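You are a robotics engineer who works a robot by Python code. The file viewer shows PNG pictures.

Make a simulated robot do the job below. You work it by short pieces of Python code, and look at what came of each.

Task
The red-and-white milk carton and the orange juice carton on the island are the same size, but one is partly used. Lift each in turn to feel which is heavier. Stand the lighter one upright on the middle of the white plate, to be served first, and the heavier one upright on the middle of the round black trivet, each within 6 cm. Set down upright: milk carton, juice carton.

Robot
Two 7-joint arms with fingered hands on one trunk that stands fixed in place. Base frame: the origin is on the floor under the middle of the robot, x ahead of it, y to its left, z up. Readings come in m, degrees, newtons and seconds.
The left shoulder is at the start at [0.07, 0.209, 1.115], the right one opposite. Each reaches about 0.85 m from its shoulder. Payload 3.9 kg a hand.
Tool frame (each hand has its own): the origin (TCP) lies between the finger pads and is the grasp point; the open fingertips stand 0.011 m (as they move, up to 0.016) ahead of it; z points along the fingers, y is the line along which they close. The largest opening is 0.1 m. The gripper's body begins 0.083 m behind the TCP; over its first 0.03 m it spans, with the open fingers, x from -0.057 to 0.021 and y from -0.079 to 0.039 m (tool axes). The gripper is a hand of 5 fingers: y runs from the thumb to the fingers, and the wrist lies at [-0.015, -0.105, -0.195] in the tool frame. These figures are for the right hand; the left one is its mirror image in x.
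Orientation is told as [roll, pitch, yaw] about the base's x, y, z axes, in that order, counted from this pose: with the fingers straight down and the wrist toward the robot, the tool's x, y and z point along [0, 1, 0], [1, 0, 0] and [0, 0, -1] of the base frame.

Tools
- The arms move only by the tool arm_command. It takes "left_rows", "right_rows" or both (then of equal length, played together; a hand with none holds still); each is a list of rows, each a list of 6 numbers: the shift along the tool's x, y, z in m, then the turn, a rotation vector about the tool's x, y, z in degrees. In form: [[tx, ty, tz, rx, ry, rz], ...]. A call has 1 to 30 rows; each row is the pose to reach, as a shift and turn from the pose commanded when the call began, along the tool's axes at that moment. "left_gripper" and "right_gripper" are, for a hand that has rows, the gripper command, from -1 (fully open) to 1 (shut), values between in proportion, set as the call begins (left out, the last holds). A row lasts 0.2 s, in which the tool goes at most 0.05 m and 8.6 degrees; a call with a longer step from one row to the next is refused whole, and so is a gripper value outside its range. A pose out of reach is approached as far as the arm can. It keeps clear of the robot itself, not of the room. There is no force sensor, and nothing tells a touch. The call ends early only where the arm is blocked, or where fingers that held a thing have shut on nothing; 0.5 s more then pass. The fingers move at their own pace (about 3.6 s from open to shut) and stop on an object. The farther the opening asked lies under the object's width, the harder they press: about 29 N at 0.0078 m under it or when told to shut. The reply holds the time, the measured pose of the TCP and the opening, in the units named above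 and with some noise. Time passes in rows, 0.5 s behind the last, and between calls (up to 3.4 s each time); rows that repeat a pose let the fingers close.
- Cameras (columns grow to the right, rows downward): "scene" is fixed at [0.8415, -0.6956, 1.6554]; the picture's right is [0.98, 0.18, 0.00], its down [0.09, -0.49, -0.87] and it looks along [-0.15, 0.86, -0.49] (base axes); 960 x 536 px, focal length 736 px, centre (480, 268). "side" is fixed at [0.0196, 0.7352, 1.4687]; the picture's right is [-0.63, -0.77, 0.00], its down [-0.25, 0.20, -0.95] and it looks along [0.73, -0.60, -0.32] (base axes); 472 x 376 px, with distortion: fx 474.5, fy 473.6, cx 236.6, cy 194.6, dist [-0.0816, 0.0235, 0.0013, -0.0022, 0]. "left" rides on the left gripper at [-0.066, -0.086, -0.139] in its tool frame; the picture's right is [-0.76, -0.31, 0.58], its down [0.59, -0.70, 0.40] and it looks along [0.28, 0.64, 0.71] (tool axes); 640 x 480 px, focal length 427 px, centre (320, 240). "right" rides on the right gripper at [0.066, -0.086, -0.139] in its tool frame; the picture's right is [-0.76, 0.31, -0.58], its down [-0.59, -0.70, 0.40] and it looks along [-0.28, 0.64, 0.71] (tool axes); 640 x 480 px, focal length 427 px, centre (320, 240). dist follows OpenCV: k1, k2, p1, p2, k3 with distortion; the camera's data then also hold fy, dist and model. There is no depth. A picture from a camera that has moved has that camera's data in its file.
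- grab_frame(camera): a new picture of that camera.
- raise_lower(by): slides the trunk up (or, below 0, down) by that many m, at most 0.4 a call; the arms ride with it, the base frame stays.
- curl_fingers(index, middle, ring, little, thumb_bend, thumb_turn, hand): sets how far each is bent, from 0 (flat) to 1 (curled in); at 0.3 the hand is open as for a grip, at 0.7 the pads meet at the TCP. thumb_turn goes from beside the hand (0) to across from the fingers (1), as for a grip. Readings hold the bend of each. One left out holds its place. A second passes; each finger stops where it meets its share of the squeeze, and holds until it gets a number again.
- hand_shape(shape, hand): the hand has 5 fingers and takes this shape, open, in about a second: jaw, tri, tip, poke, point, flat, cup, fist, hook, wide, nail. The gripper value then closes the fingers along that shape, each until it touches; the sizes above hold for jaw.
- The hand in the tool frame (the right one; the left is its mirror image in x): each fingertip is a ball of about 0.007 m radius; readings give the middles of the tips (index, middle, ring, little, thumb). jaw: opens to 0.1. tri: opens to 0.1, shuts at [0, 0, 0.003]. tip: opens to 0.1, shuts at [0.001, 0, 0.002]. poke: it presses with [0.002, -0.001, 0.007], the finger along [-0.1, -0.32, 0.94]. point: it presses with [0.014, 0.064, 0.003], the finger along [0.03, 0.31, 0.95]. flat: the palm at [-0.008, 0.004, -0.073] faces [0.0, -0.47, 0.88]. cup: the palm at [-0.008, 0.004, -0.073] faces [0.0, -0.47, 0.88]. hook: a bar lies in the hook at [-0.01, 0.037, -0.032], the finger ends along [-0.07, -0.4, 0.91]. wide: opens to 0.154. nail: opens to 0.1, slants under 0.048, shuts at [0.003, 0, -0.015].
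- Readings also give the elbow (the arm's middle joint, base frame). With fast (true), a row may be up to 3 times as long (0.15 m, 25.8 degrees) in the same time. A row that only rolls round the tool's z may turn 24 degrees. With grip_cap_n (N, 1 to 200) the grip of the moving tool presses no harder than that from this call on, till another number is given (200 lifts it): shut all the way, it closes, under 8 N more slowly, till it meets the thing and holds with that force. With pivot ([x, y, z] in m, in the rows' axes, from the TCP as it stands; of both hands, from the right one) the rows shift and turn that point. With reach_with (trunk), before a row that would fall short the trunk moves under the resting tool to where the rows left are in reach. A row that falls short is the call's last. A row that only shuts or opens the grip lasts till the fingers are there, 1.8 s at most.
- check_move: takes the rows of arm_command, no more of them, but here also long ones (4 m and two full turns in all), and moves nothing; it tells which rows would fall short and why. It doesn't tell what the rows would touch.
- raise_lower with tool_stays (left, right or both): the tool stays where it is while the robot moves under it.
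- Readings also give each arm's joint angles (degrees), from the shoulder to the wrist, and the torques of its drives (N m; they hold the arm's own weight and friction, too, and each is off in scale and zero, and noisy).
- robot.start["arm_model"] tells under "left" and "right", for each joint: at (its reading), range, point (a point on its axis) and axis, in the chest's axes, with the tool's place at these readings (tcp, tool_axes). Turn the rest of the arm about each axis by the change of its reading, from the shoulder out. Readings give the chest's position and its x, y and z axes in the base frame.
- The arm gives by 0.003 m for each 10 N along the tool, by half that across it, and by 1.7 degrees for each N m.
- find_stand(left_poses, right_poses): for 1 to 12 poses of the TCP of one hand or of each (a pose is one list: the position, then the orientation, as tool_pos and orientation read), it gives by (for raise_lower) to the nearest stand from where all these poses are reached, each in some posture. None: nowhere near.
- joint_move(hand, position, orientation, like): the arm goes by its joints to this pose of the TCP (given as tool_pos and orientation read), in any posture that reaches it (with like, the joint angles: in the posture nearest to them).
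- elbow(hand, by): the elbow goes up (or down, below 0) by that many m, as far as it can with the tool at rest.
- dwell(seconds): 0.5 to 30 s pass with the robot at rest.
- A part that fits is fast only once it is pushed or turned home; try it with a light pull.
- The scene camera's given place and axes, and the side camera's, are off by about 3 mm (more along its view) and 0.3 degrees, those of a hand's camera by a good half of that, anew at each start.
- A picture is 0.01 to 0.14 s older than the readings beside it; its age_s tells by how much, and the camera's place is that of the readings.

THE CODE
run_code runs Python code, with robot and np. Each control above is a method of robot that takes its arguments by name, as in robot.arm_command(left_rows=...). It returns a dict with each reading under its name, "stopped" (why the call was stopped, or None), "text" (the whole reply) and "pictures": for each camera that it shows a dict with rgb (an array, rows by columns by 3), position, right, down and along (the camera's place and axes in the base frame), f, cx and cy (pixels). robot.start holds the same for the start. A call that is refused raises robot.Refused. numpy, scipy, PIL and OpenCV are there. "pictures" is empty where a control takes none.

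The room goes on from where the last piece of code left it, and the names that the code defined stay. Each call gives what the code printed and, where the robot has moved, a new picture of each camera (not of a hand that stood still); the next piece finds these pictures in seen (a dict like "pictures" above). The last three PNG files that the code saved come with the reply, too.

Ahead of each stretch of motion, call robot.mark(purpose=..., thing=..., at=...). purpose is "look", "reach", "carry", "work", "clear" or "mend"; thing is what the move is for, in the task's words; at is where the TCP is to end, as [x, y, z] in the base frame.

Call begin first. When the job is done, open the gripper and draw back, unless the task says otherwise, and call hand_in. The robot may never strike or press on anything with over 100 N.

Request:
begin()

```text
The code runs in /workdir/runs/start0.
t: 0.0
left_tool_pos: [0.433, 0.247, 1.3256]
left_orientation: [0.0, 0.0, 10.8]
left_width: 0.0998
left_shape: jaw
left_bend: [0.3, 0.3, 0.3, 0.3, 0.3, 0.98]
left_fingertips: [[-0.0058, 0.0552, -0.0006], [0.0111, 0.0562, 0.0039], [0.0285, 0.058, 0.0002], [0.0422, 0.0521, -0.0212], [-0.0003, -0.0586, 0.0033]]
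left_joint angles: [169.6, 50.1, 60.6, 91.2, -26.8, -122.5, 85.6]
left_joint torques: [7.18, -5.39, 5.36, -3.98, -0.51, 0.11, -0.01]
left_elbow: [0.1222, 0.4101, 1.3131]
right_tool_pos: [0.4493, -0.1294, 1.3132]
right_orientation: [-0.1, -0.1, 10.9]
right_width: 0.1
right_shape: jaw
right_bend: [0.3, 0.3, 0.3, 0.3, 0.3, 0.98]
right_fingertips: [[0.0063, 0.0548, 0.0007], [-0.0105, 0.0568, 0.0042], [-0.0281, 0.0572, 0.0001], [-0.0429, 0.0528, -0.0205], [0.0005, -0.0582, 0.0024]]
right_joint angles: [169.6, 38.2, 56.4, 90.5, -22.2, -99.1, 62.6]
right_joint torques: [7.95, -2.43, 4.93, -5.82, -0.24, 0.3, 0.04]
right_elbow: [0.1336, -0.3683, 1.3491]
trunk travel left (down, up): [-0.756, 0.084]
chest position: [0.0008, -0.0001, 1.1145]
chest axes: [[1.0, 0.0, 0.0], [0.0, 1.0, 0.0], [0.0, 0.0, 1.0]]
at 0 s; pictures: scene, right, left, side
```

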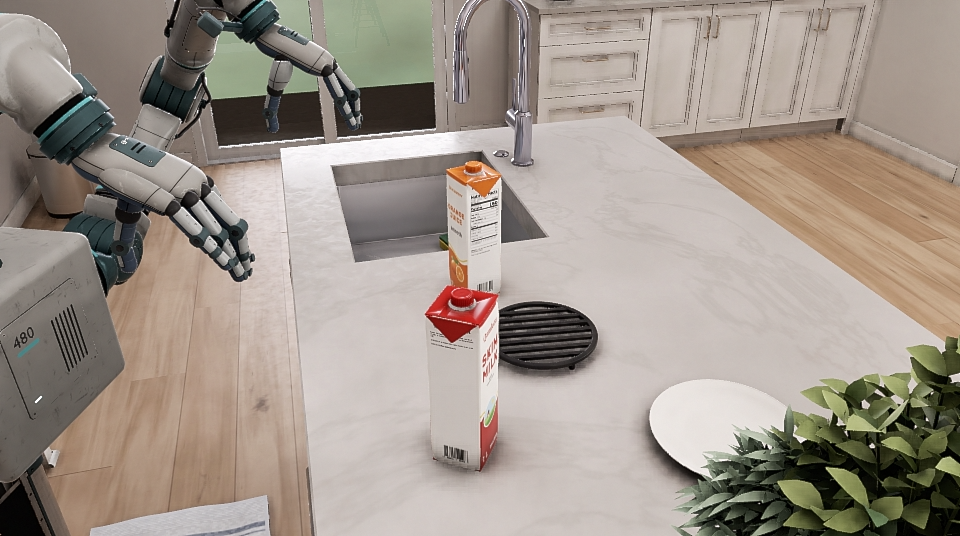

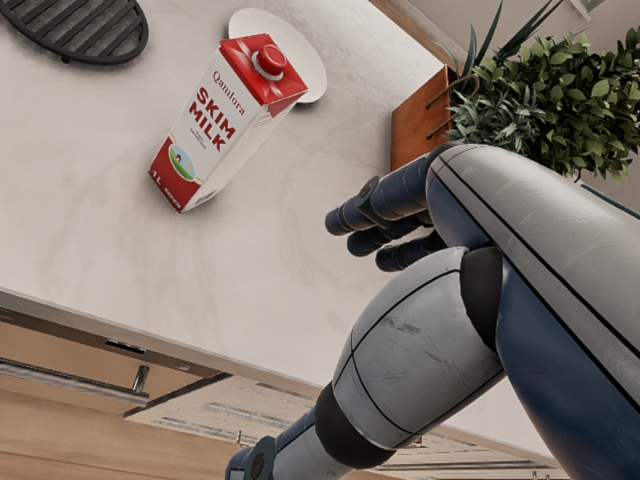

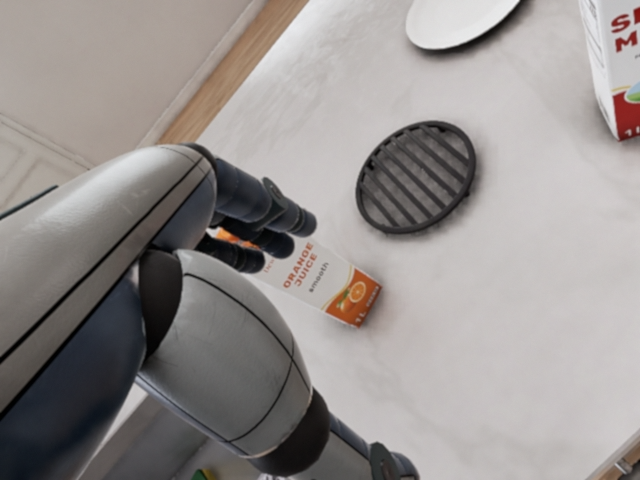

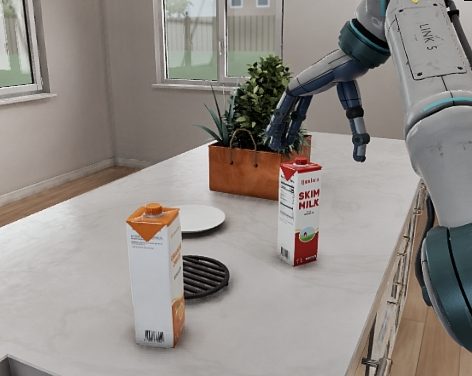

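```python
import json
s=robot.start
print(s.keys())
for k,v in s.items():
    if k not in('pictures','text'): print(k, v)
for c,p in s['pictures'].items():
    print(c,{k:v for k,v in p.items() if k!='rgb'})
from PIL import Image
def crop(p,box,sc,name):
    im=Image.fromarray(p['rgb']).crop(box); im=im.resize((im.width*sc,im.height*sc),Image.BICUBIC); im.save(name)
P0=s['pictures']
crop(P0['scene'],(400,140,640,490),4,'a.png')
crop(P0['side'],(100,130,350,370),5,'b.png')
```

```text
dict_keys(['stopped', 'text', 't', 'left_tool_pos', 'left_orientation', 'left_width', 'left_shape', 'left_bend', 'left_fingertips', 'left_joint angles', 'left_joint torques', 'left_elbow', 'right_tool_pos', 'right_orientation', 'right_width', 'right_shape', 'right_bend', 'right_fingertips', 'right_joint angles', 'right_joint torques', 'right_elbow', 'trunk travel left (down, up)', 'chest position', 'chest axes', 'pictures', 'arm_model'])
stopped None
t 0.0
left_tool_pos [0.433, 0.247, 1.3256]
left_orientation [0.0, 0.0, 10.8]
left_width 0.0998
left_shape jaw
left_bend [0.3, 0.3, 0.3, 0.3, 0.3, 0.98]
left_fingertips [[-0.0058, 0.0552, -0.0006], [0.0111, 0.0562, 0.0039], [0.0285, 0.058, 0.0002], [0.0422, 0.0521, -0.0212], [-0.0003, -0.0586, 0.0033]]
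left_joint angles [169.6, 50.1, 60.6, 91.2, -26.8, -122.5, 85.6]
left_joint torques [7.18, -5.39, 5.36, -3.98, -0.51, 0.11, -0.01]
left_elbow [0.1222, 0.4101, 1.3131]
right_tool_pos [0.4493, -0.1294, 1.3132]
right_orientation [-0.1, -0.1, 10.9]
right_width 0.1
right_shape jaw
right_bend [0.3, 0.3, 0.3, 0.3, 0.3, 0.98]
right_fingertips [[0.0063, 0.0548, 0.0007], [-0.0105, 0.0568, 0.0042], [-0.0281, 0.0572, 0.0001], [-0.0429, 0.0528, -0.0205], [0.0005, -0.0582, 0.0024]]
right_joint angles [169.6, 38.2, 56.4, 90.5, -22.2, -99.1, 62.6]
right_joint torques [7.95, -2.43, 4.93, -5.82, -0.24, 0.3, 0.04]
right_elbow [0.1336, -0.3683, 1.3491]
trunk travel left (down, up) [-0.756, 0.084]
chest position [0.0008, -0.0001, 1.1145]
chest axes [[1.0, 0.0, 0.0], [0.0, 1.0, 0.0], [0.0, 0.0, 1.0]]
arm_model {'left': {'at': [169.6, 50.05, 60.56, 91.17, -26.77, -122.47, 85.6], 'range': [[-66.0, 170.0], [-23.0, 147.0], [-147.0, 147.0], [2.0, 144.0], [-164.0, 164.0], [-164.0, 164.0], [-172.0, 172.0]], 'point': [[0.07, 0.1395, 0.0], [0.07, 0.2087, 0.0], [0.08, 0.275, 0.0546], [0.1213, 0.413, 0.1988], [0.19, 0.3735, 0.2777], [0.3277, 0.2418, 0.4048], [0.3603, 0.248, 0.3609]], 'axis': [[0.0, -1.0, 0.0], [-0.9836, 0.0, 0.1805], [-0.1159, -0.7666, -0.6316], [0.7885, 0.3156, -0.5279], [-0.6015, 0.5748, -0.5548], [-0.9605, -0.251, -0.1203], [-0.5912, -0.113, 0.7986]], 'slides': [False, False, False, False, False, False, False], 'tcp': [0.4339, 0.2468, 0.2099], 'tool_axes': [[-0.1876, 0.9822, 0.0002], [0.9823, 0.1876, 0.0001], [0.0001, 0.0002, -1.0]]}, 'right': {'at': [169.6, 38.24, 56.37, 90.53, -22.22, -99.11, 62.62], 'range': [[-66.0, 170.0], [-23.0, 147.0], [-147.0, 147.0], [2.0, 144.0], [-164.0, 164.0], [-164.0, 164.0], [-172.0, 172.0]], 'point': [[0.07, -0.1395, 0.0], [0.07, -0.2087, 0.0], [0.0822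, -0.2622, 0.0668], [0.1298, -0.3677, 0.2347], [0.2028, -0.3147, 0.3008], [0.3485, -0.1636, 0.3924], [0.3811, -0.1574, 0.3484]], 'axis': [[0.0, -1.0, 0.0], [0.9836, 0.0, -0.1805], [0.1418, -0.6189, 0.7725], [-0.7571, 0.435, 0.4875], [0.6364, 0.6597, 0.3997], [0.9736, -0.2194, 0.0633], [0.5911, 0.1129, -0.7986]], 'slides': [False, False, False, False, False, False, False], 'tcp': [0.4491, -0.1292, 0.1974], 'tool_axes': [[-0.1877, 0.9822, -0.0001], [0.9822, 0.1877, 0.0], [0.0, -0.0001, -1.0]]}}
scene {'position': array([ 0.8415, -0.6956,  1.6554]), 'right': array([0.9846, 0.1751, 0.    ]), 'down': array([ 0.0864, -0.4858, -0.8698]), 'along': array([-0.1523,  0.8564, -0.4934]), 'f': 736.3, 'cx': 480.0, 'cy': 268.0, 'age_s': 0.036}
right {'position': array([ 0.3523, -0.0807,  1.4516]), 'right': array([ 0.4427, -0.6867,  0.5765]), 'down': array([-0.5811, -0.7095, -0.3988]), 'along': array([ 0.6829, -0.1586, -0.7132]), 'f': 427.2, 'cx': 320.0, 'cy': 240.0, 'age_s': 0.027}
left {'position': array([0.3624, 0.1668, 1.4639]), 'right': array([-0.1596, -0.8008, -0.5773]), 'down': array([-0.8007,  0.4471, -0.3988]), 'along': array([ 0.5775,  0.3986, -0.7125]), 'f': 427.2, 'cx': 320.0, 'cy': 240.0, 'age_s': 0.038}
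side {'position': array([0.0196, 0.7352, 1.4687]), 'right': array([-0.6323, -0.7747,  0.    ]), 'down': array([-0.2459,  0.2007, -0.9483]), 'along': array([ 0.7346, -0.5996, -0.3174]), 'f': 474.5, 'cx': 236.6, 'cy': 194.6, 'fy': 473.6, 'dist': array([-0.0816,  0.0235,  0.0013, -0.0022,  0.    ]), 'model': 'radial', 'age_s': 0.048}
at 0 s; pictures: a.png, b.png
```

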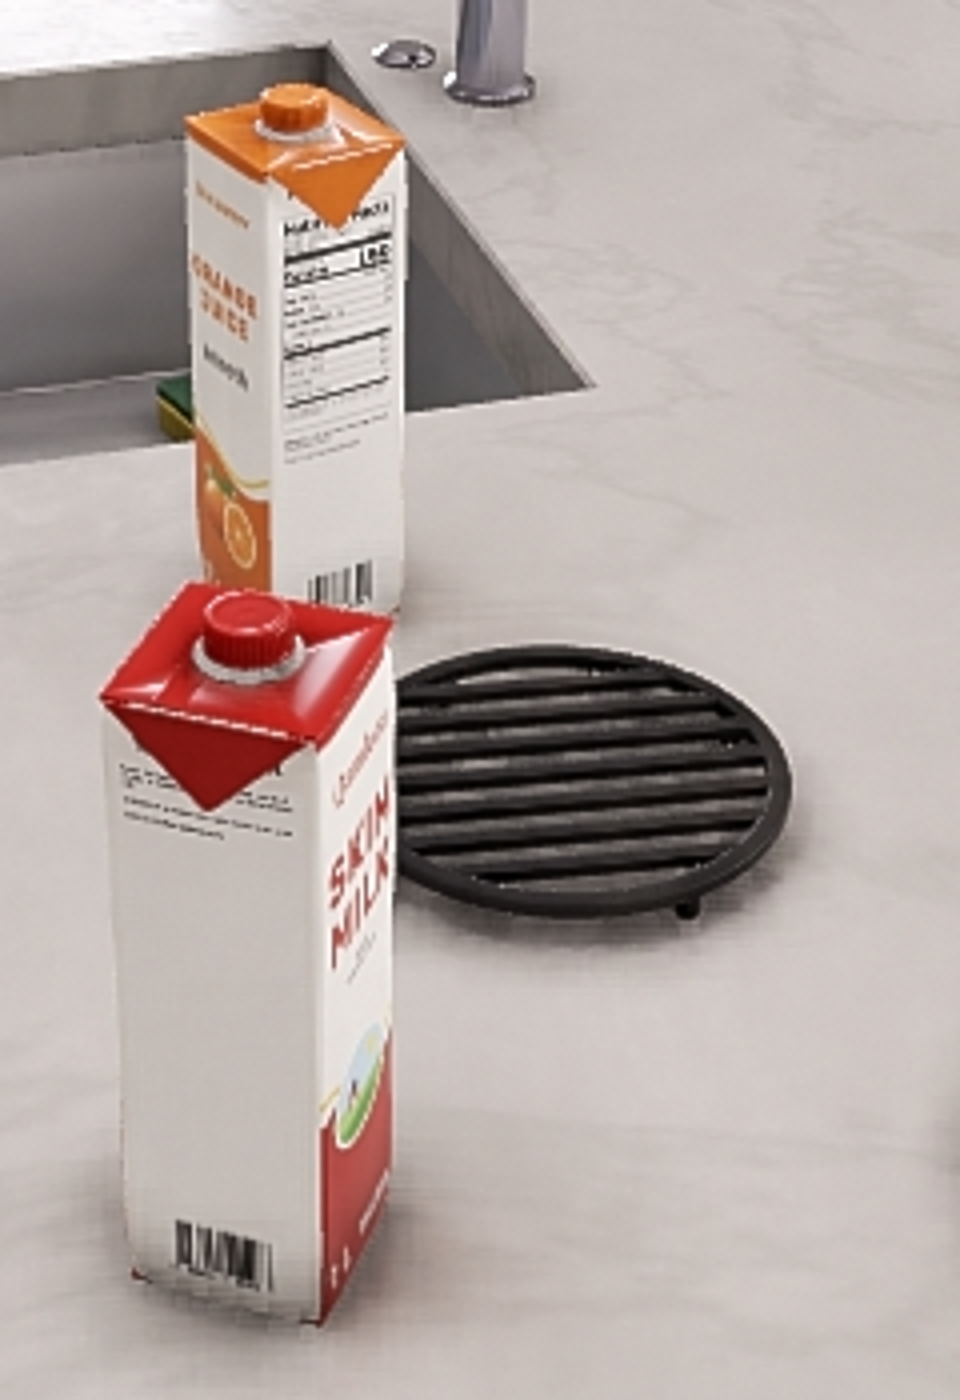

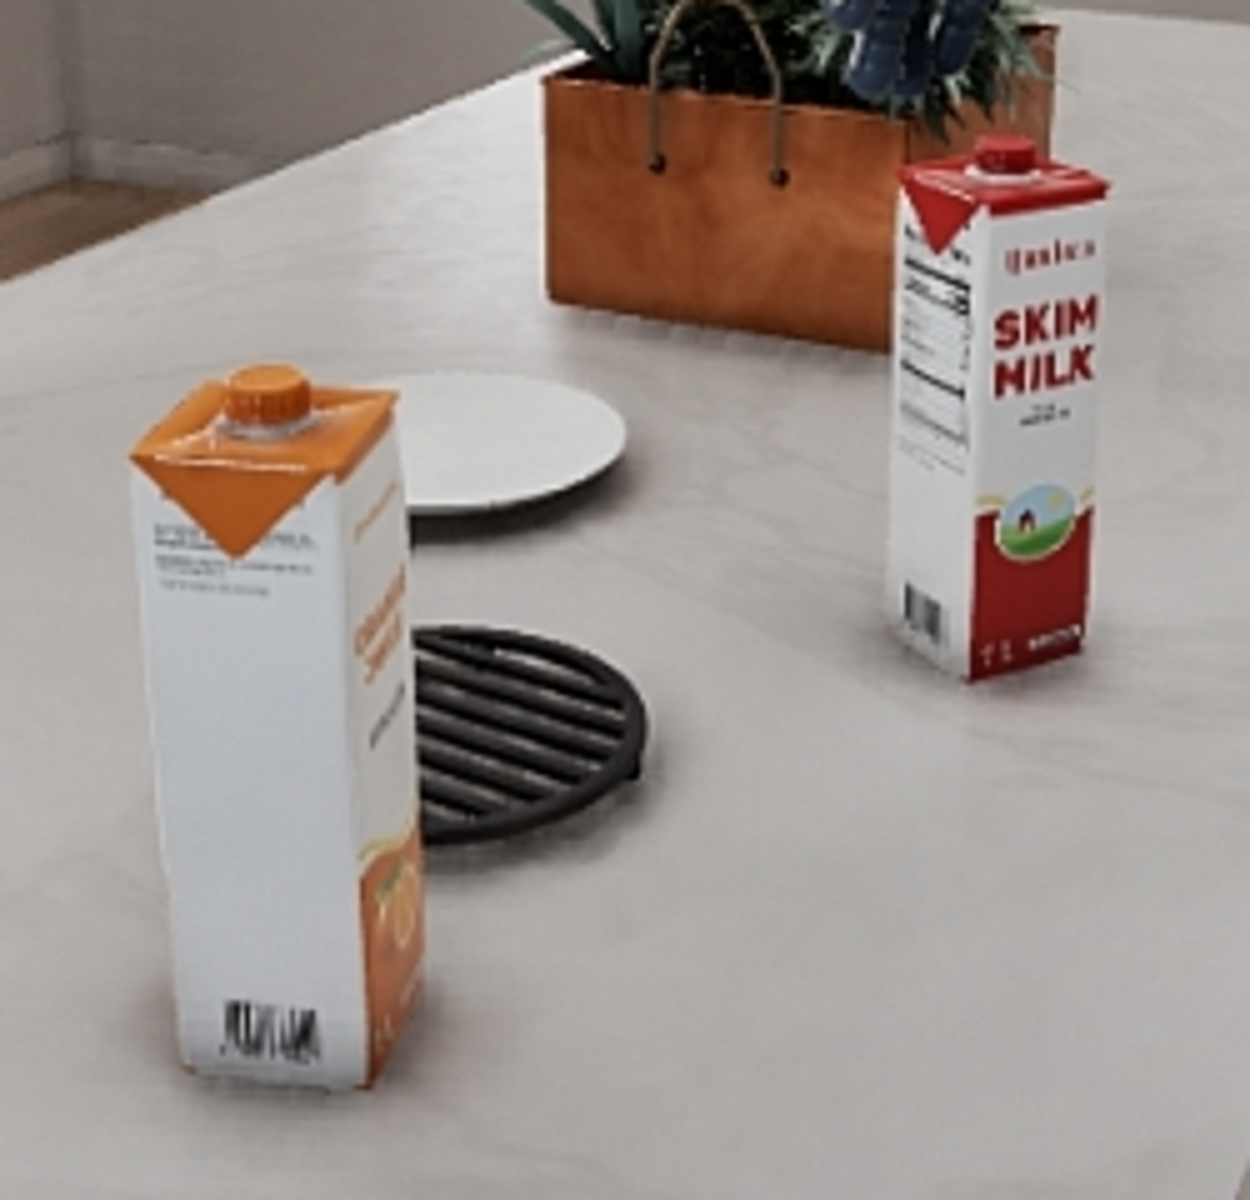

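```python
crop(P0['right'],(0,0,340,240),4,'a.png')
crop(P0['left'],(200,0,640,340),3,'b.png')
crop(P0['scene'],(630,360,830,500),6,'c.png')
```

```text
at 0 s; pictures: a.png, b.png, c.png
```

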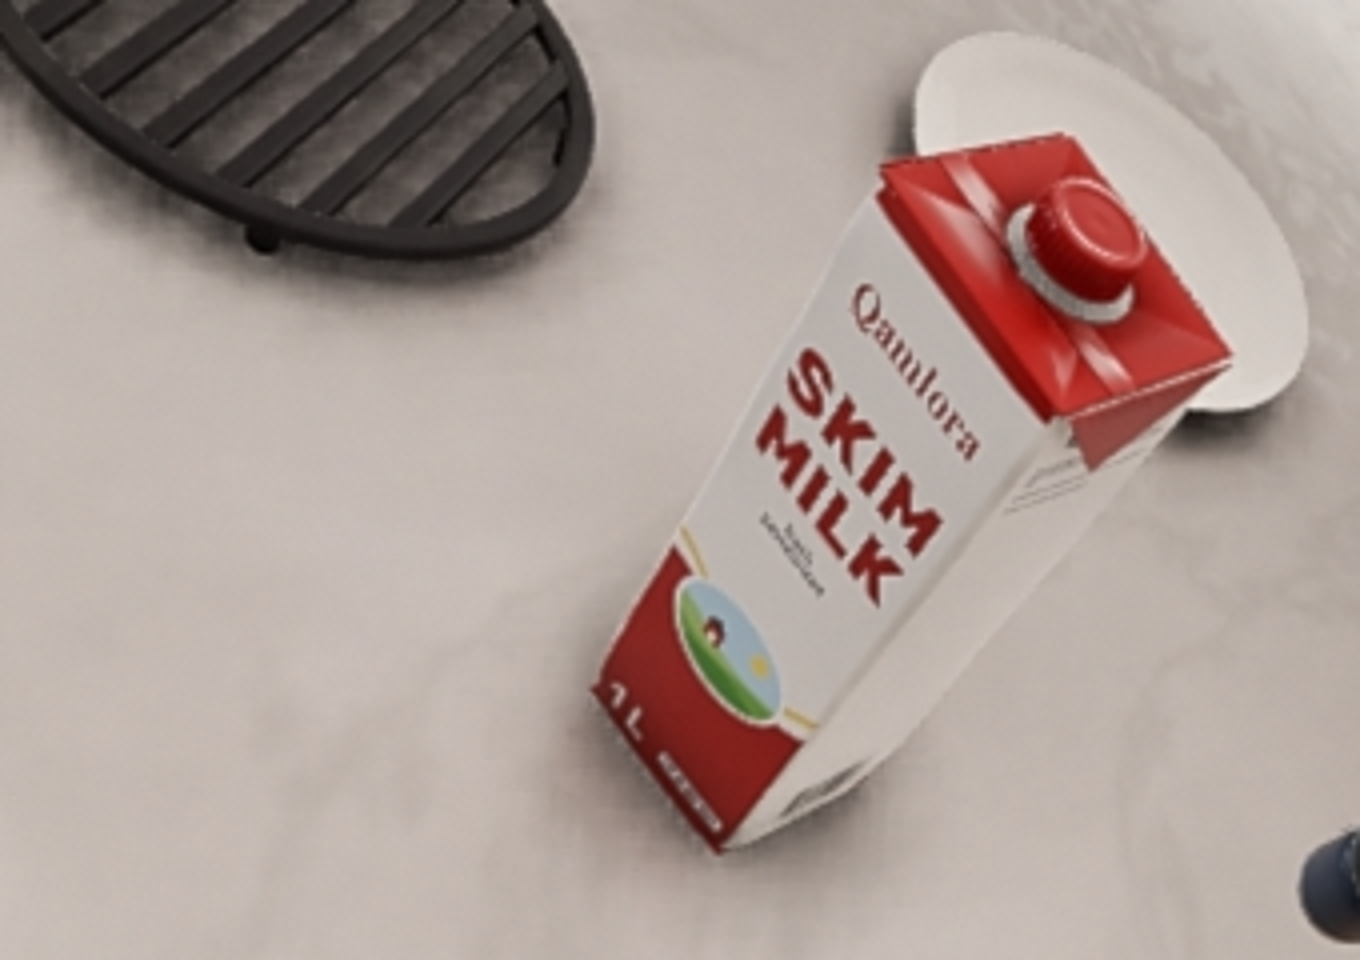

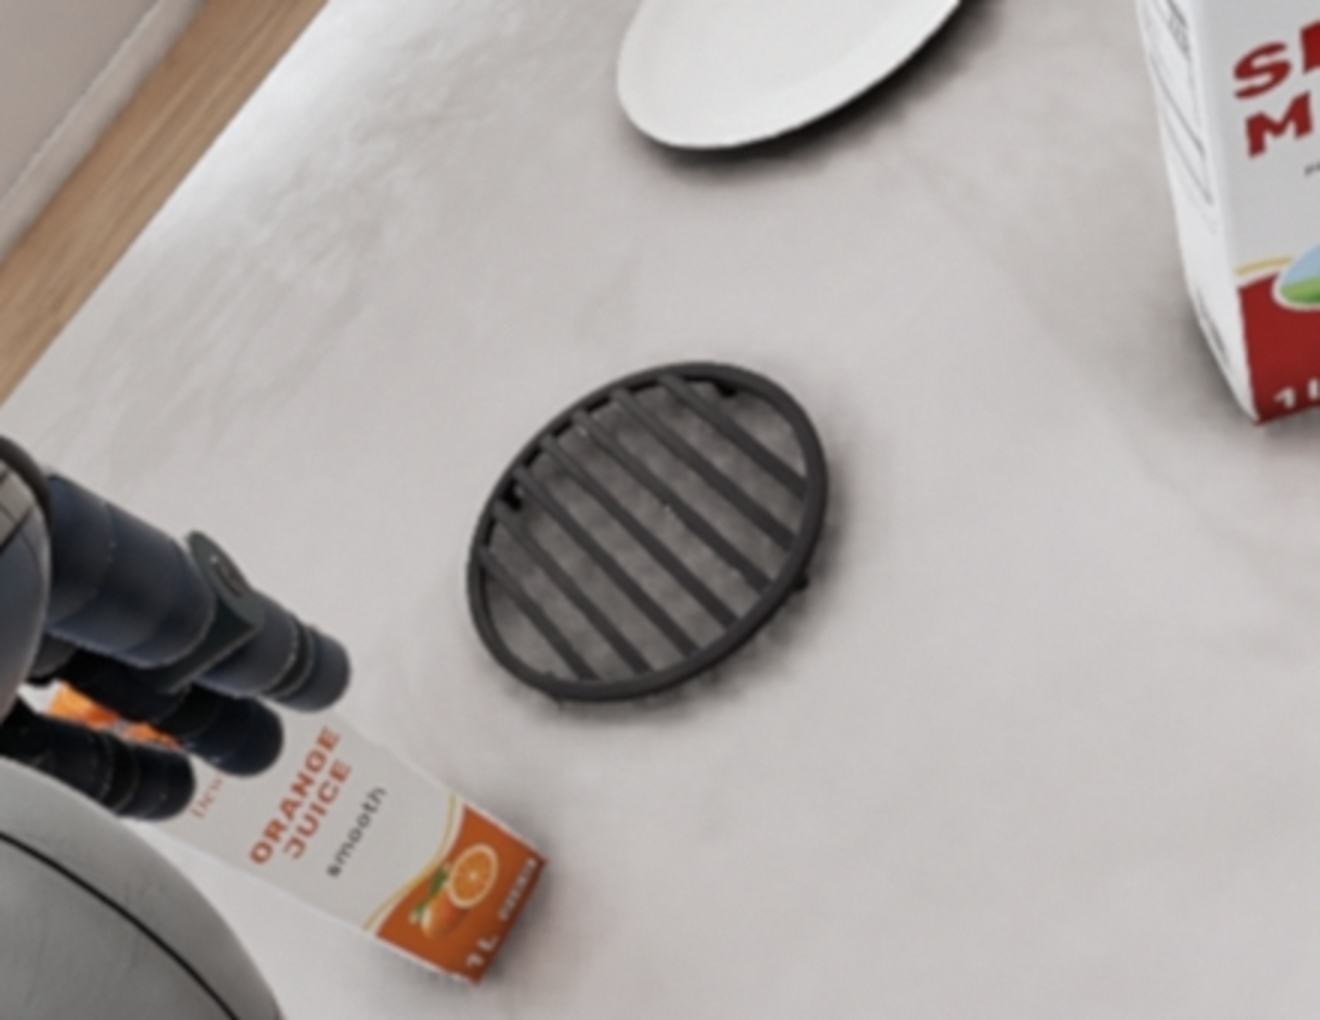

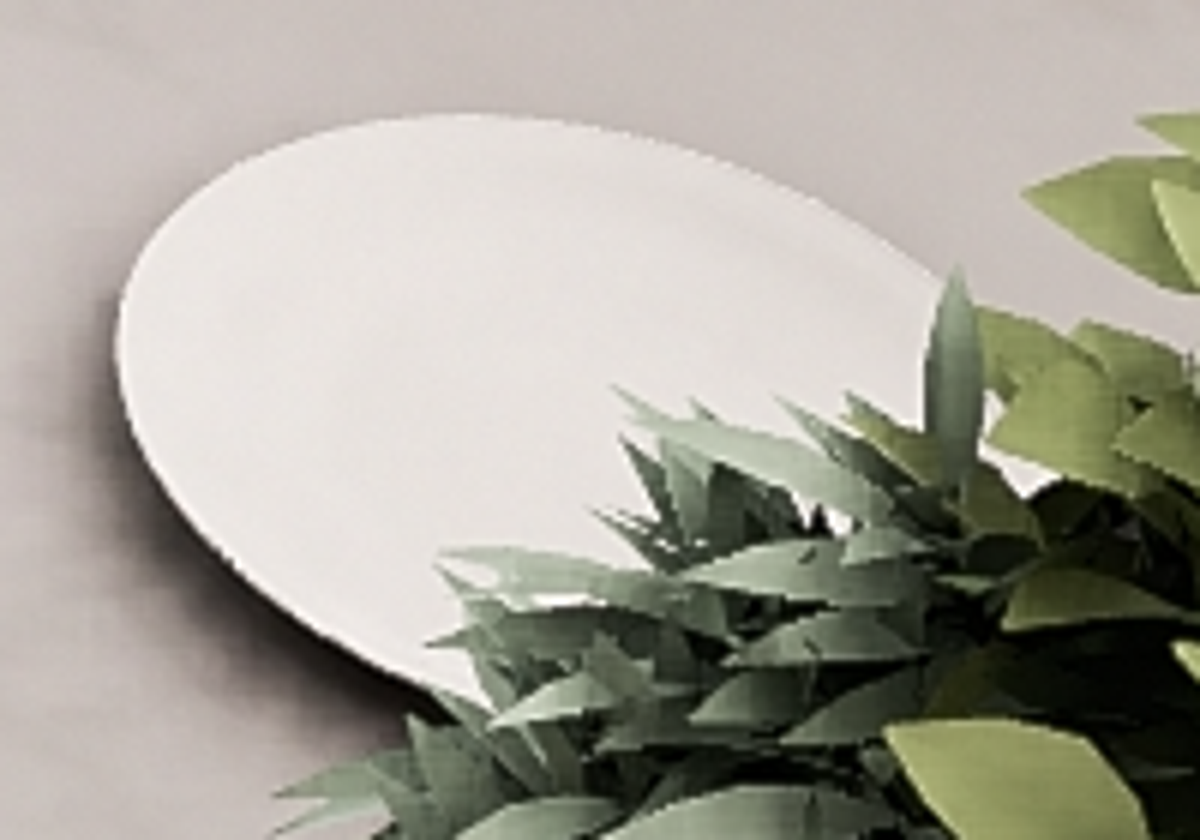

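```python
import cv2
from scipy.optimize import least_squares
from scipy.spatial.transform import Rotation as Rot
def ray(p,u,v):
    if 'dist' in p:
        K=np.array([[p['f'],0,p['cx']],[0,p.get('fy',p['f']),p['cy']],[0,0,1]])
        x,y=cv2.undistortPoints(np.array([[[u,v]]],float),K,np.array(p['dist']))[0,0]
    else: x,y=(u-p['cx'])/p['f'],(v-p['cy'])/p['f']
    d=np.array(p['along'])+x*np.array(p['right'])+y*np.array(p['down'])
    return np.array(p['position']),d/np.linalg.norm(d)
def proj(p,X):
    X=np.atleast_2d(X)-p['position']
    z=X@p['along']; x=X@p['right']/z; y=X@p['down']/z
    if 'dist' in p:
        k1,k2,p1,p2,k3=p['dist']; r=x*x+y*y; s=1+k1*r+k2*r*r+k3*r**3
        x,y=x*s+2*p1*x*y+p2*(r+2*x*x), y*s+p1*(r+2*y*y)+2*p2*x*y
    return np.c_[p['cx']+p['f']*x,p['cy']+p.get('fy',p['f'])*y]
def tri(obs):
    A=np.zeros((3,3));b=np.zeros(3);R=[]
    for p,uv in obs:
        o,d=ray(p,*uv);M=np.eye(3)-np.outer(d,d);A+=M;b+=M@o;R.append((o,M))
    X=np.linalg.solve(A,b)
    return X,[round(float(np.linalg.norm(M@(X-o))),4) for o,M in R]
def onz(p,uv,z):
    o,d=ray(p,*uv);return o+d*(z-o[2])/d[2]
S=lambda x,y:(P0['scene'],(400+x/4,140+y/4))
D=lambda x,y:(P0['side'],(100+x/5,130+y/5))
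Rr=lambda x,y:(P0['right'],(x/4,y/4))
L=lambda x,y:(P0['left'],(200+x/3,y/3))
np.set_printoptions(precision=4,suppress=True,linewidth=160)
pts={
'm_cap':[S(248,610),D(1005,143),Rr(1101,218)],
'm_top -x+y':[S(190,583),D(982,200),Rr(882,167)],
'm_top -x-y':[S(102,697),D(1110,183),Rr(1062,418)],
'm_top +x-y':[S(318,742),Rr(1231,357)],
'm_top +x+y':[S(394,617),D(900,170),Rr(1068,134)],
'm_bot -x-y':[S(133,1277),D(1085,650),Rr(720,853)],
'm_bot -x+y':[D(970,683),Rr(592,688),L(1257,424)],
'j_cap':[S(294,95),D(268,378)],
'j_top -x+y':[S(186,118),D(338,470)],
'j_top -x-y':[S(270,170),D(398,393)],
'j_top +x-y':[S(405,140),D(208,382)],
'j_top +x+y':[S(325,90),D(132,457)],
'j_bot -x+y':[D(370,1090),L(477,985)],
'j_bot -x-y':[D(424,990),L(546,860)],
}
T={}
for k,o in pts.items():
    T[k],e=tri(o);print(k,T[k],e)
```

```text
m_cap [0.6964 0.0044 1.2192] [0.001, 0.0008, 0.0006]
m_top -x+y [0.6714 0.0423 1.2042] [0.002, 0.0027, 0.0014]
m_top -x-y [ 0.6596 -0.0231  1.2033] [0.0011, 0.0021, 0.0016]
m_top +x-y [ 0.7234 -0.0336  1.2016] [0.0003, 0.0003]
m_top +x+y [0.7335 0.0314 1.204 ] [0.0009, 0.0011, 0.001]
m_bot -x-y [ 0.66   -0.0229  0.9833] [0.0017, 0.0017, 0.0017]
m_bot -x+y [0.6677 0.042  0.9851] [0.0007, 0.0008, 0.0012]
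j_cap [0.6371 0.3969 1.2183] [0.0008, 0.0008]
j_top -x+y [0.5913 0.4007 1.2032] [0.0004, 0.0004]
j_top -x-y [0.6355 0.3514 1.2039] [0.0, 0.0]
j_top +x-y [0.6828 0.394  1.2034] [0.0009, 0.0009]
j_top +x+y [0.6414 0.4429 1.2025] [0.0003, 0.0003]
j_bot -x+y [0.5872 0.403  0.9858] [0.0007, 0.0007]
j_bot -x-y [0.6289 0.3559 0.9832] [0.0007, 0.0007]
at 0 s; pictures: none, as the robot has not moved
```

```python
C=lambda x,y:(P0['scene'],(630+x/6,360+y/6))
def fitcirc(obs,x0):
    def res(q):
        return [np.linalg.norm(onz(p,uv,q[2])[:2]-q[:2])-q[3] for p,uv in obs]
    r=least_squares(res,x0);return r.x,np.abs(r.fun).max()
plate=[C(117,340),C(160,225),C(300,138),C(460,114),C(640,135),C(800,190),C(920,265),C(150,460),C(240,570),C(400,680),
 D(628,435),D(560,385),D(450,372),D(560,490),D(450,515),
 Rr(915,110),Rr(1000,32),Rr(1150,105),Rr(1270,220),Rr(1308,330),Rr(1240,411),
 L(617,80),L(640,0),L(700,148),L(800,125),L(900,58),L(958,0)]
print('plate',fitcirc(plate,[1.1,0,1.0,0.1]))
triv=[S(793,790),S(560,645),S(700,680),S(420,668),S(600,917),S(740,868),S(430,880),
 D(648,720),D(560,645),D(450,624),D(560,818),D(450,845),
 Rr(595,120),Rr(545,0),Rr(430,261),Rr(540,230),Rr(200,205),Rr(0,50),
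 L(468,580),L(700,362),L(828,480),L(600,701),L(760,620),L(560,415),L(790,395),L(510,672)]
print('trivet',fitcirc(triv,[.8,0.3,1.0,0.09]))
print('foot',tri([Rr(262,248),L(802,587),D(635,778)]))
# planter and counter edge
for n,o in dict(pl_bot_far=[D(548,300)],pl_bot_near=[D(895,350)]).items():
    print(n,onz(*o[0],0.984))
print('planter top far', tri([D(543,80),(P0['right'],(446,64))]))
for uv in [(281,149),(290,260),(305,420),(314,530)]:
    print('edge',onz(P0['scene'],uv,0.984))
for uv in [(331,166),(355,262),(548,236),(482,150),(522,163)]:
    print('sink',onz(P0['scene'],uv,0.984))
```

```text
plate (array([1.0299, 0.0799, 1.002 , 0.101 ]), np.float64(0.011218189705440917))
trivet (array([0.7652, 0.2618, 0.9974, 0.0914]), np.float64(0.008238916994522394))
foot (array([0.6982, 0.2072, 0.9837]), [0.0018, 0.0021, 0.0007])
pl_bot_far [ 1.2353 -0.1416  0.984 ]
pl_bot_near [ 1.0168 -0.2493  0.984 ]
planter top far (array([ 1.2319, -0.1383,  1.1346]), [0.0004, 0.0004])
edge [0.0187 0.9934 0.984 ]
edge [0.2764 0.4372 0.984 ]
edge [0.4739 0.0172 0.984 ]
edge [ 0.5542 -0.157   0.984 ]
sink [0.187  0.9037 0.984 ]
sink [0.3995 0.4512 0.984 ]
sink [0.7455 0.6214 0.984 ]
sink [0.5315 1.0772 0.984 ]
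sink [0.6444 1.0052 0.984 ]
at 0 s; pictures: none, as the robot has not moved
```

```python
from PIL import ImageDraw
R0=np.array([[0,1,0],[1,0,0],[0,0,-1.]]).T
def ori2R(o): return Rot.from_euler('xyz',o,degrees=True).as_matrix()@R0
def R2ori(R): return Rot.from_matrix(R@R0.T).as_euler('xyz',degrees=True)
AM=s['arm_model']
def fk(h,q,allp=False):
    m=AM[h];R=np.eye(3);t=np.zeros(3);P=[];A=[]
    for i in range(7):
        a=np.array(m['axis'][i]);a=a/np.linalg.norm(a);p=np.array(m['point'][i])
        P.append(R@p+t);A.append(R@a)
        Ri=Rot.from_rotvec(a*np.radians(q[i]-m['at'][i])).as_matrix()
        t=t+R@(p-Ri@p);R=R@Ri
    X=R@np.array(m['tcp'])+t;RT=R@np.array(m['tool_axes']).T
    return (X,RT,np.array(P),np.array(A)) if allp else (X,RT)
print(ori2R(s['left_orientation']),fk('left',s['left_joint angles']))
from scipy.optimize import minimize
r=minimize(lambda q:-fk('left',q)[0][0],[90,10,0,20,0,0,0],bounds=AM['left']['range'],options=dict(eps=1e-3,gtol=1e-9,ftol=1e-14))
print(r.x,fk('left',r.x))
for x in (0.88,0.9,0.92,0.95,0.98,1.03):
    for o in ([0,-62,-8],[0,-90,-8]):
        try: print(x,o,robot.find_stand(left_poses=[[x,0.09,1.12]+o])['text'])
        except Exception as e: print(x,o,e)
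def overlay(p,polys,box,sc,name):
    im=Image.fromarray(p['rgb']).crop(box); im=im.resize((im.width*sc,im.height*sc),Image.BICUBIC);d=ImageDraw.Draw(im)
    for P in polys:
        uv=(proj(p,P)-box[:2])*sc
        if len(uv)==1: d.ellipse([*(uv[0]-3),*(uv[0]+3)],fill=(0,255,0))
        else: d.line([tuple(x) for x in uv],fill=(0,255,0),width=1)
    if name: im.save(name)
    return im
def circ(c,r,z): 
    a=np.linspace(0,2*np.pi,80);return np.c_[c[0]+r*np.cos(a),c[1]+r*np.sin(a),np.full(80,z)]
pl=[circ((1.0299,0.0799),0.101,1.002),circ((0.7652,0.2618),0.0914,0.9974)]
overlay(P0['scene'],pl,(480,280,830,500),4,'a.png');overlay(P0['right'],pl,(0,0,340,140),4,'b.png');overlay(P0['side'],pl,(120,180,260,320),7,'c.png')
```

```text
[[-0.1874  0.9823  0.    ]
 [ 0.9823  0.1874  0.    ]
 [ 0.      0.     -1.    ]] (array([0.4338, 0.247 , 0.21  ]), array([[-0.1874,  0.9823,  0.0006],
       [ 0.9822,  0.1874,  0.0005],
       [ 0.0004,  0.0007, -1.    ]]))
[  85.9123   -4.237  -133.9304   10.9253   48.0838   13.5979   -2.9802] (array([ 0.9198,  0.2087, -0.    ]), array([[-0.0676,  0.4738,  0.878 ],
       [ 0.1393, -0.867 ,  0.4785],
       [ 0.9879,  0.1547, -0.0074]]))
0.88 [0, -62, -8] by: None
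0.88 [0, -90, -8] by: None
0.9 [0, -62, -8] by: None
0.9 [0, -90, -8] by: None
0.92 [0, -62, -8] by: None
0.92 [0, -90, -8] by: None
0.95 [0, -62, -8] by: None
0.95 [0, -90, -8] by: None
0.98 [0, -62, -8] by: None
0.98 [0, -90, -8] by: None
1.03 [0, -62, -8] by: None
1.03 [0, -90, -8] by: None
at 0 s; pictures: scene, side, a.png, b.png, c.png
```

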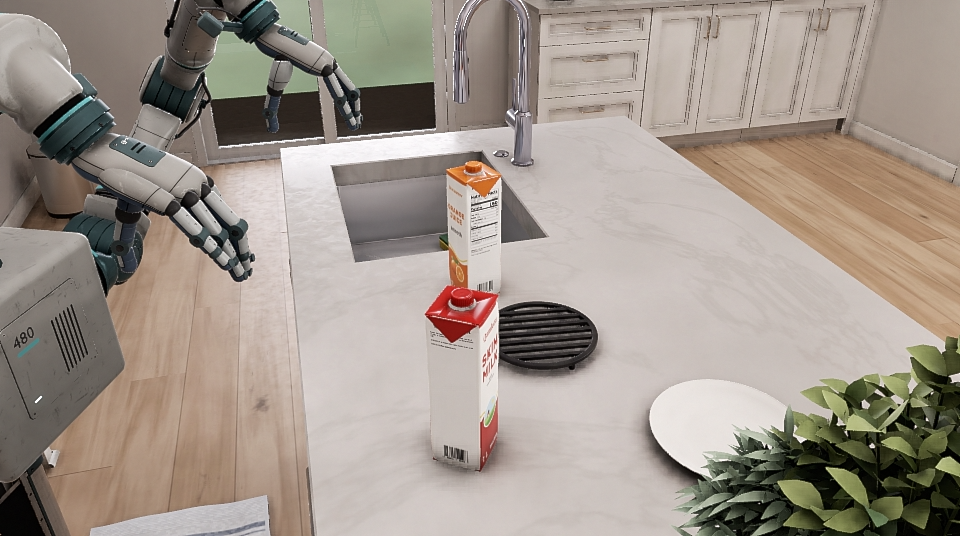

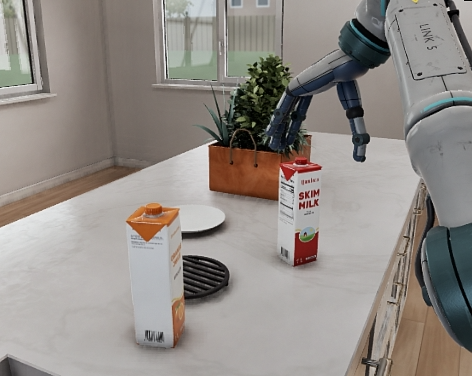

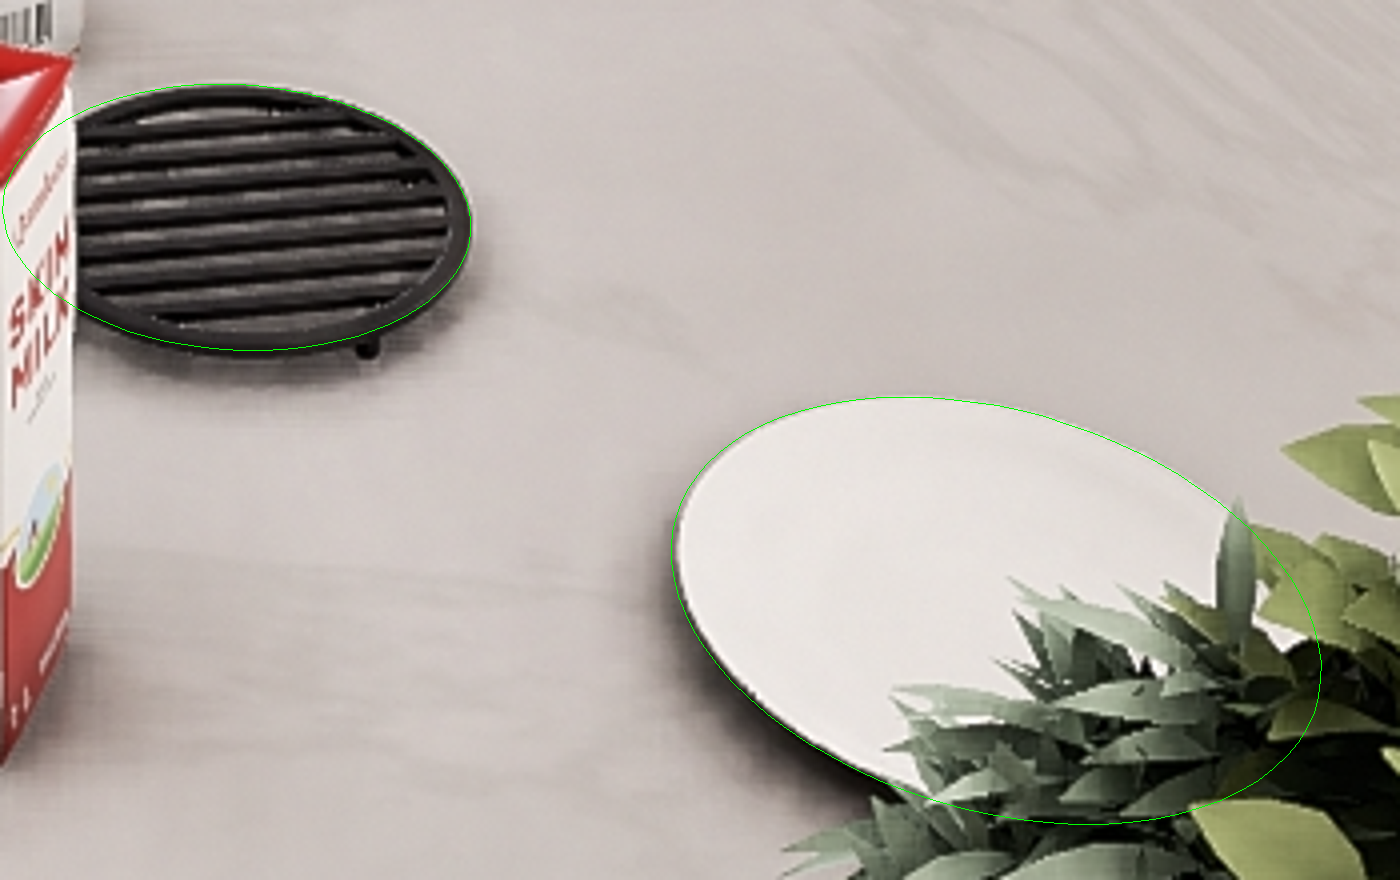

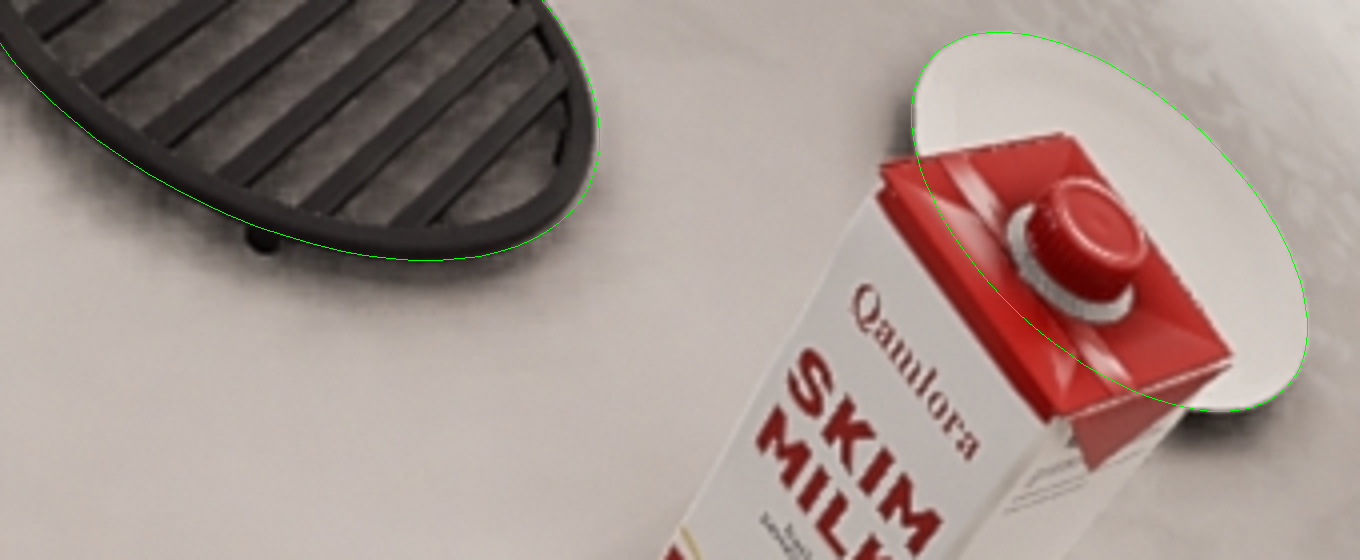

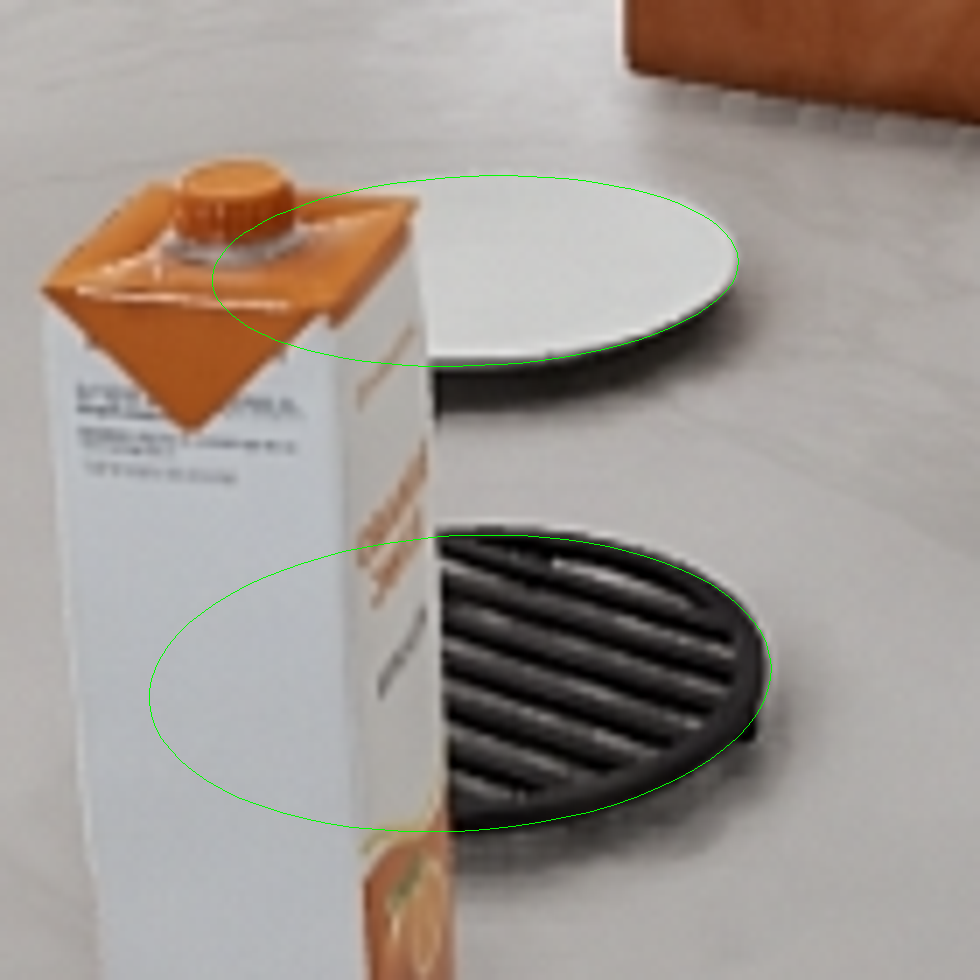

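```python
def rowto(p0,Ra,p,Rb):
    return list(map(float,np.r_[Ra.T@(np.array(p)-p0),np.degrees(Rot.from_matrix(Ra.T@Rb).as_rotvec())]))
pL=np.array(s['left_tool_pos']);RL=ori2R(s['left_orientation'])
for x in (0.80,0.84,0.86,0.88,0.9,0.91,0.92,1.0):
    o=[0,-62,-4]
    r=robot.check_move(left_rows=[rowto(pL,RL,[x,0.09,1.12],ori2R(o))])
    print(x,r['text'],'|',robot.find_stand(left_poses=[[x,0.09,1.12]+o])['text'])
print(r.keys())
print([m for m in dir(robot) if not m.startswith('_')])
```

```text
0.8 every row is in reach
left fingertips at the last pose, as now bent (base frame): [[0.826, 0.082, 1.168], [0.832, 0.099, 1.167], [0.83, 0.116, 1.17], [0.81, 0.132, 1.176], [0.776, 0.092, 1.066]] | by: 0.0
0.84 every row is in reach
left fingertips at the last pose, as now bent (base frame): [[0.866, 0.082, 1.168], [0.872, 0.099, 1.167], [0.87, 0.116, 1.17], [0.85, 0.132, 1.176], [0.816, 0.092, 1.066]] | by: 0.0
0.86 every row is in reach
left fingertips at the last pose, as now bent (base frame): [[0.886, 0.082, 1.168], [0.892, 0.099, 1.167], [0.89, 0.116, 1.17], [0.87, 0.132, 1.176], [0.836, 0.092, 1.066]] | by: 0.0
0.88 every row is in reach
left fingertips at the last pose, as now bent (base frame): [[0.906, 0.082, 1.168], [0.912, 0.099, 1.167], [0.91, 0.116, 1.17], [0.89, 0.132, 1.176], [0.856, 0.092, 1.066]] | by: None
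0.9 every row is in reach
left fingertips at the last pose, as now bent (base frame): [[0.926, 0.082, 1.168], [0.932, 0.099, 1.167], [0.93, 0.116, 1.17], [0.91, 0.132, 1.176], [0.876, 0.092, 1.066]] | by: None
0.91 every row is in reach
left fingertips at the last pose, as now bent (base frame): [[0.936, 0.082, 1.168], [0.942, 0.099, 1.167], [0.94, 0.116, 1.17], [0.92, 0.132, 1.176], [0.886, 0.092, 1.066]] | by: None
0.92 left hand would fall short: row 1 (row 1: the arm is stretched; short by 0.011 m and 1.0 degrees; no clear posture reaches the last pose from here; with reach_with the robot looks for a place from which the rows are in reach)
left fingertips at the last pose, as now bent (base frame): [[0.946, 0.082, 1.168], [0.952, 0.099, 1.167], [0.95, 0.116, 1.17], [0.93, 0.132, 1.176], [0.897, 0.092, 1.066]] | by: None
1.0 left hand would fall short: row 1 (row 1: the arm is stretched; short by 0.104 m and 11.0 degrees; no clear posture reaches the last pose from here; with reach_with the robot looks for a place from which the rows are in reach)
left fingertips at the last pose, as now bent (base frame): [[1.026, 0.082, 1.168], [1.032, 0.099, 1.167], [1.03, 0.116, 1.17], [1.01, 0.132, 1.176], [0.976, 0.092, 1.066]] | by: None
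dict_keys(['stopped', 'text', 'left hand would fall short', 'left fingertips at the last pose, as now bent (base frame)', 'pictures'])
['Refused', 'start']
at 0 s; pictures: scene, side
```

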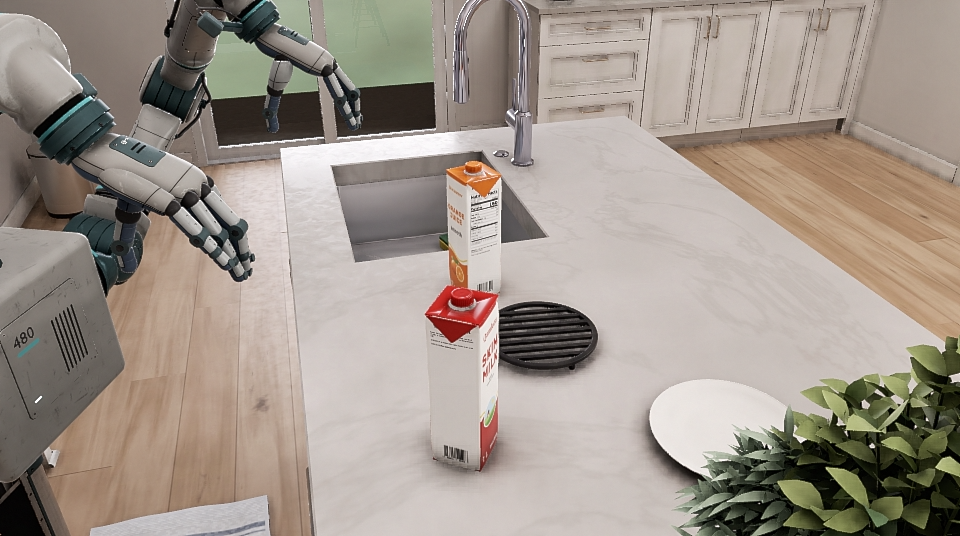

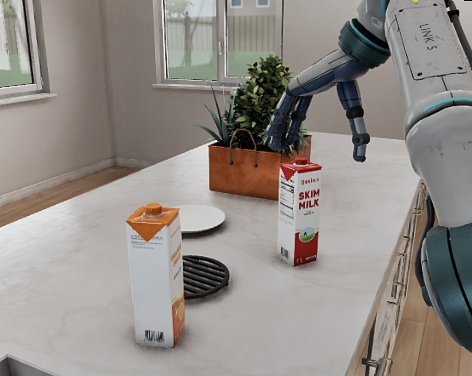

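```python
CH=np.array(s['chest position'])
X,RT,PJ,AJ=fk('right',s['right_joint angles'],True)
pR=np.array(s['right_tool_pos']);RR=ori2R(s['right_orientation'])
marks=[[PJ[5]+CH],[PJ[6]+CH],[P0['right']['position']],[pR]]+[[pR+RR@np.array(t)] for t in s['right_fingertips']]
X,RT,PJ,AJ=fk('left',s['left_joint angles'],True)
marks+=[[PJ[5]+CH],[PJ[6]+CH],[P0['left']['position']],[pL]]+[[pL+RL@np.array(t)] for t in s['left_fingertips']]
marks=[np.array(m) for m in marks]
overlay(P0['scene'],marks,(0,0,380,300),4,'a.png');overlay(P0['side'],marks,(240,0,472,200),5,'b.png')
# contrast-stretched plate
def stretch(p,box,sc,lo,hi):
    a=cv2.GaussianBlur(p['rgb'].mean(2),(0,0),0.7)[box[1]:box[3],box[0]:box[2]]
    a=np.clip((a-lo)/(hi-lo),0,1)*255
    return Image.fromarray(a.astype(np.uint8)).resize(((box[2]-box[0])*sc,(box[3]-box[1])*sc),Image.BICUBIC)
im=Image.new('L',(1500,1100))
im.paste(stretch(P0['right'],(220,0,340,115),6,175,215),(0,0));im.paste(stretch(P0['left'],(400,0,530,60),6,195,230),(720,0));im.paste(stretch(P0['scene'],(640,370,800,490),5,215,240),(700,400));im.save('c.png')
```

```text
at 0 s; pictures: a.png, b.png, c.png
```

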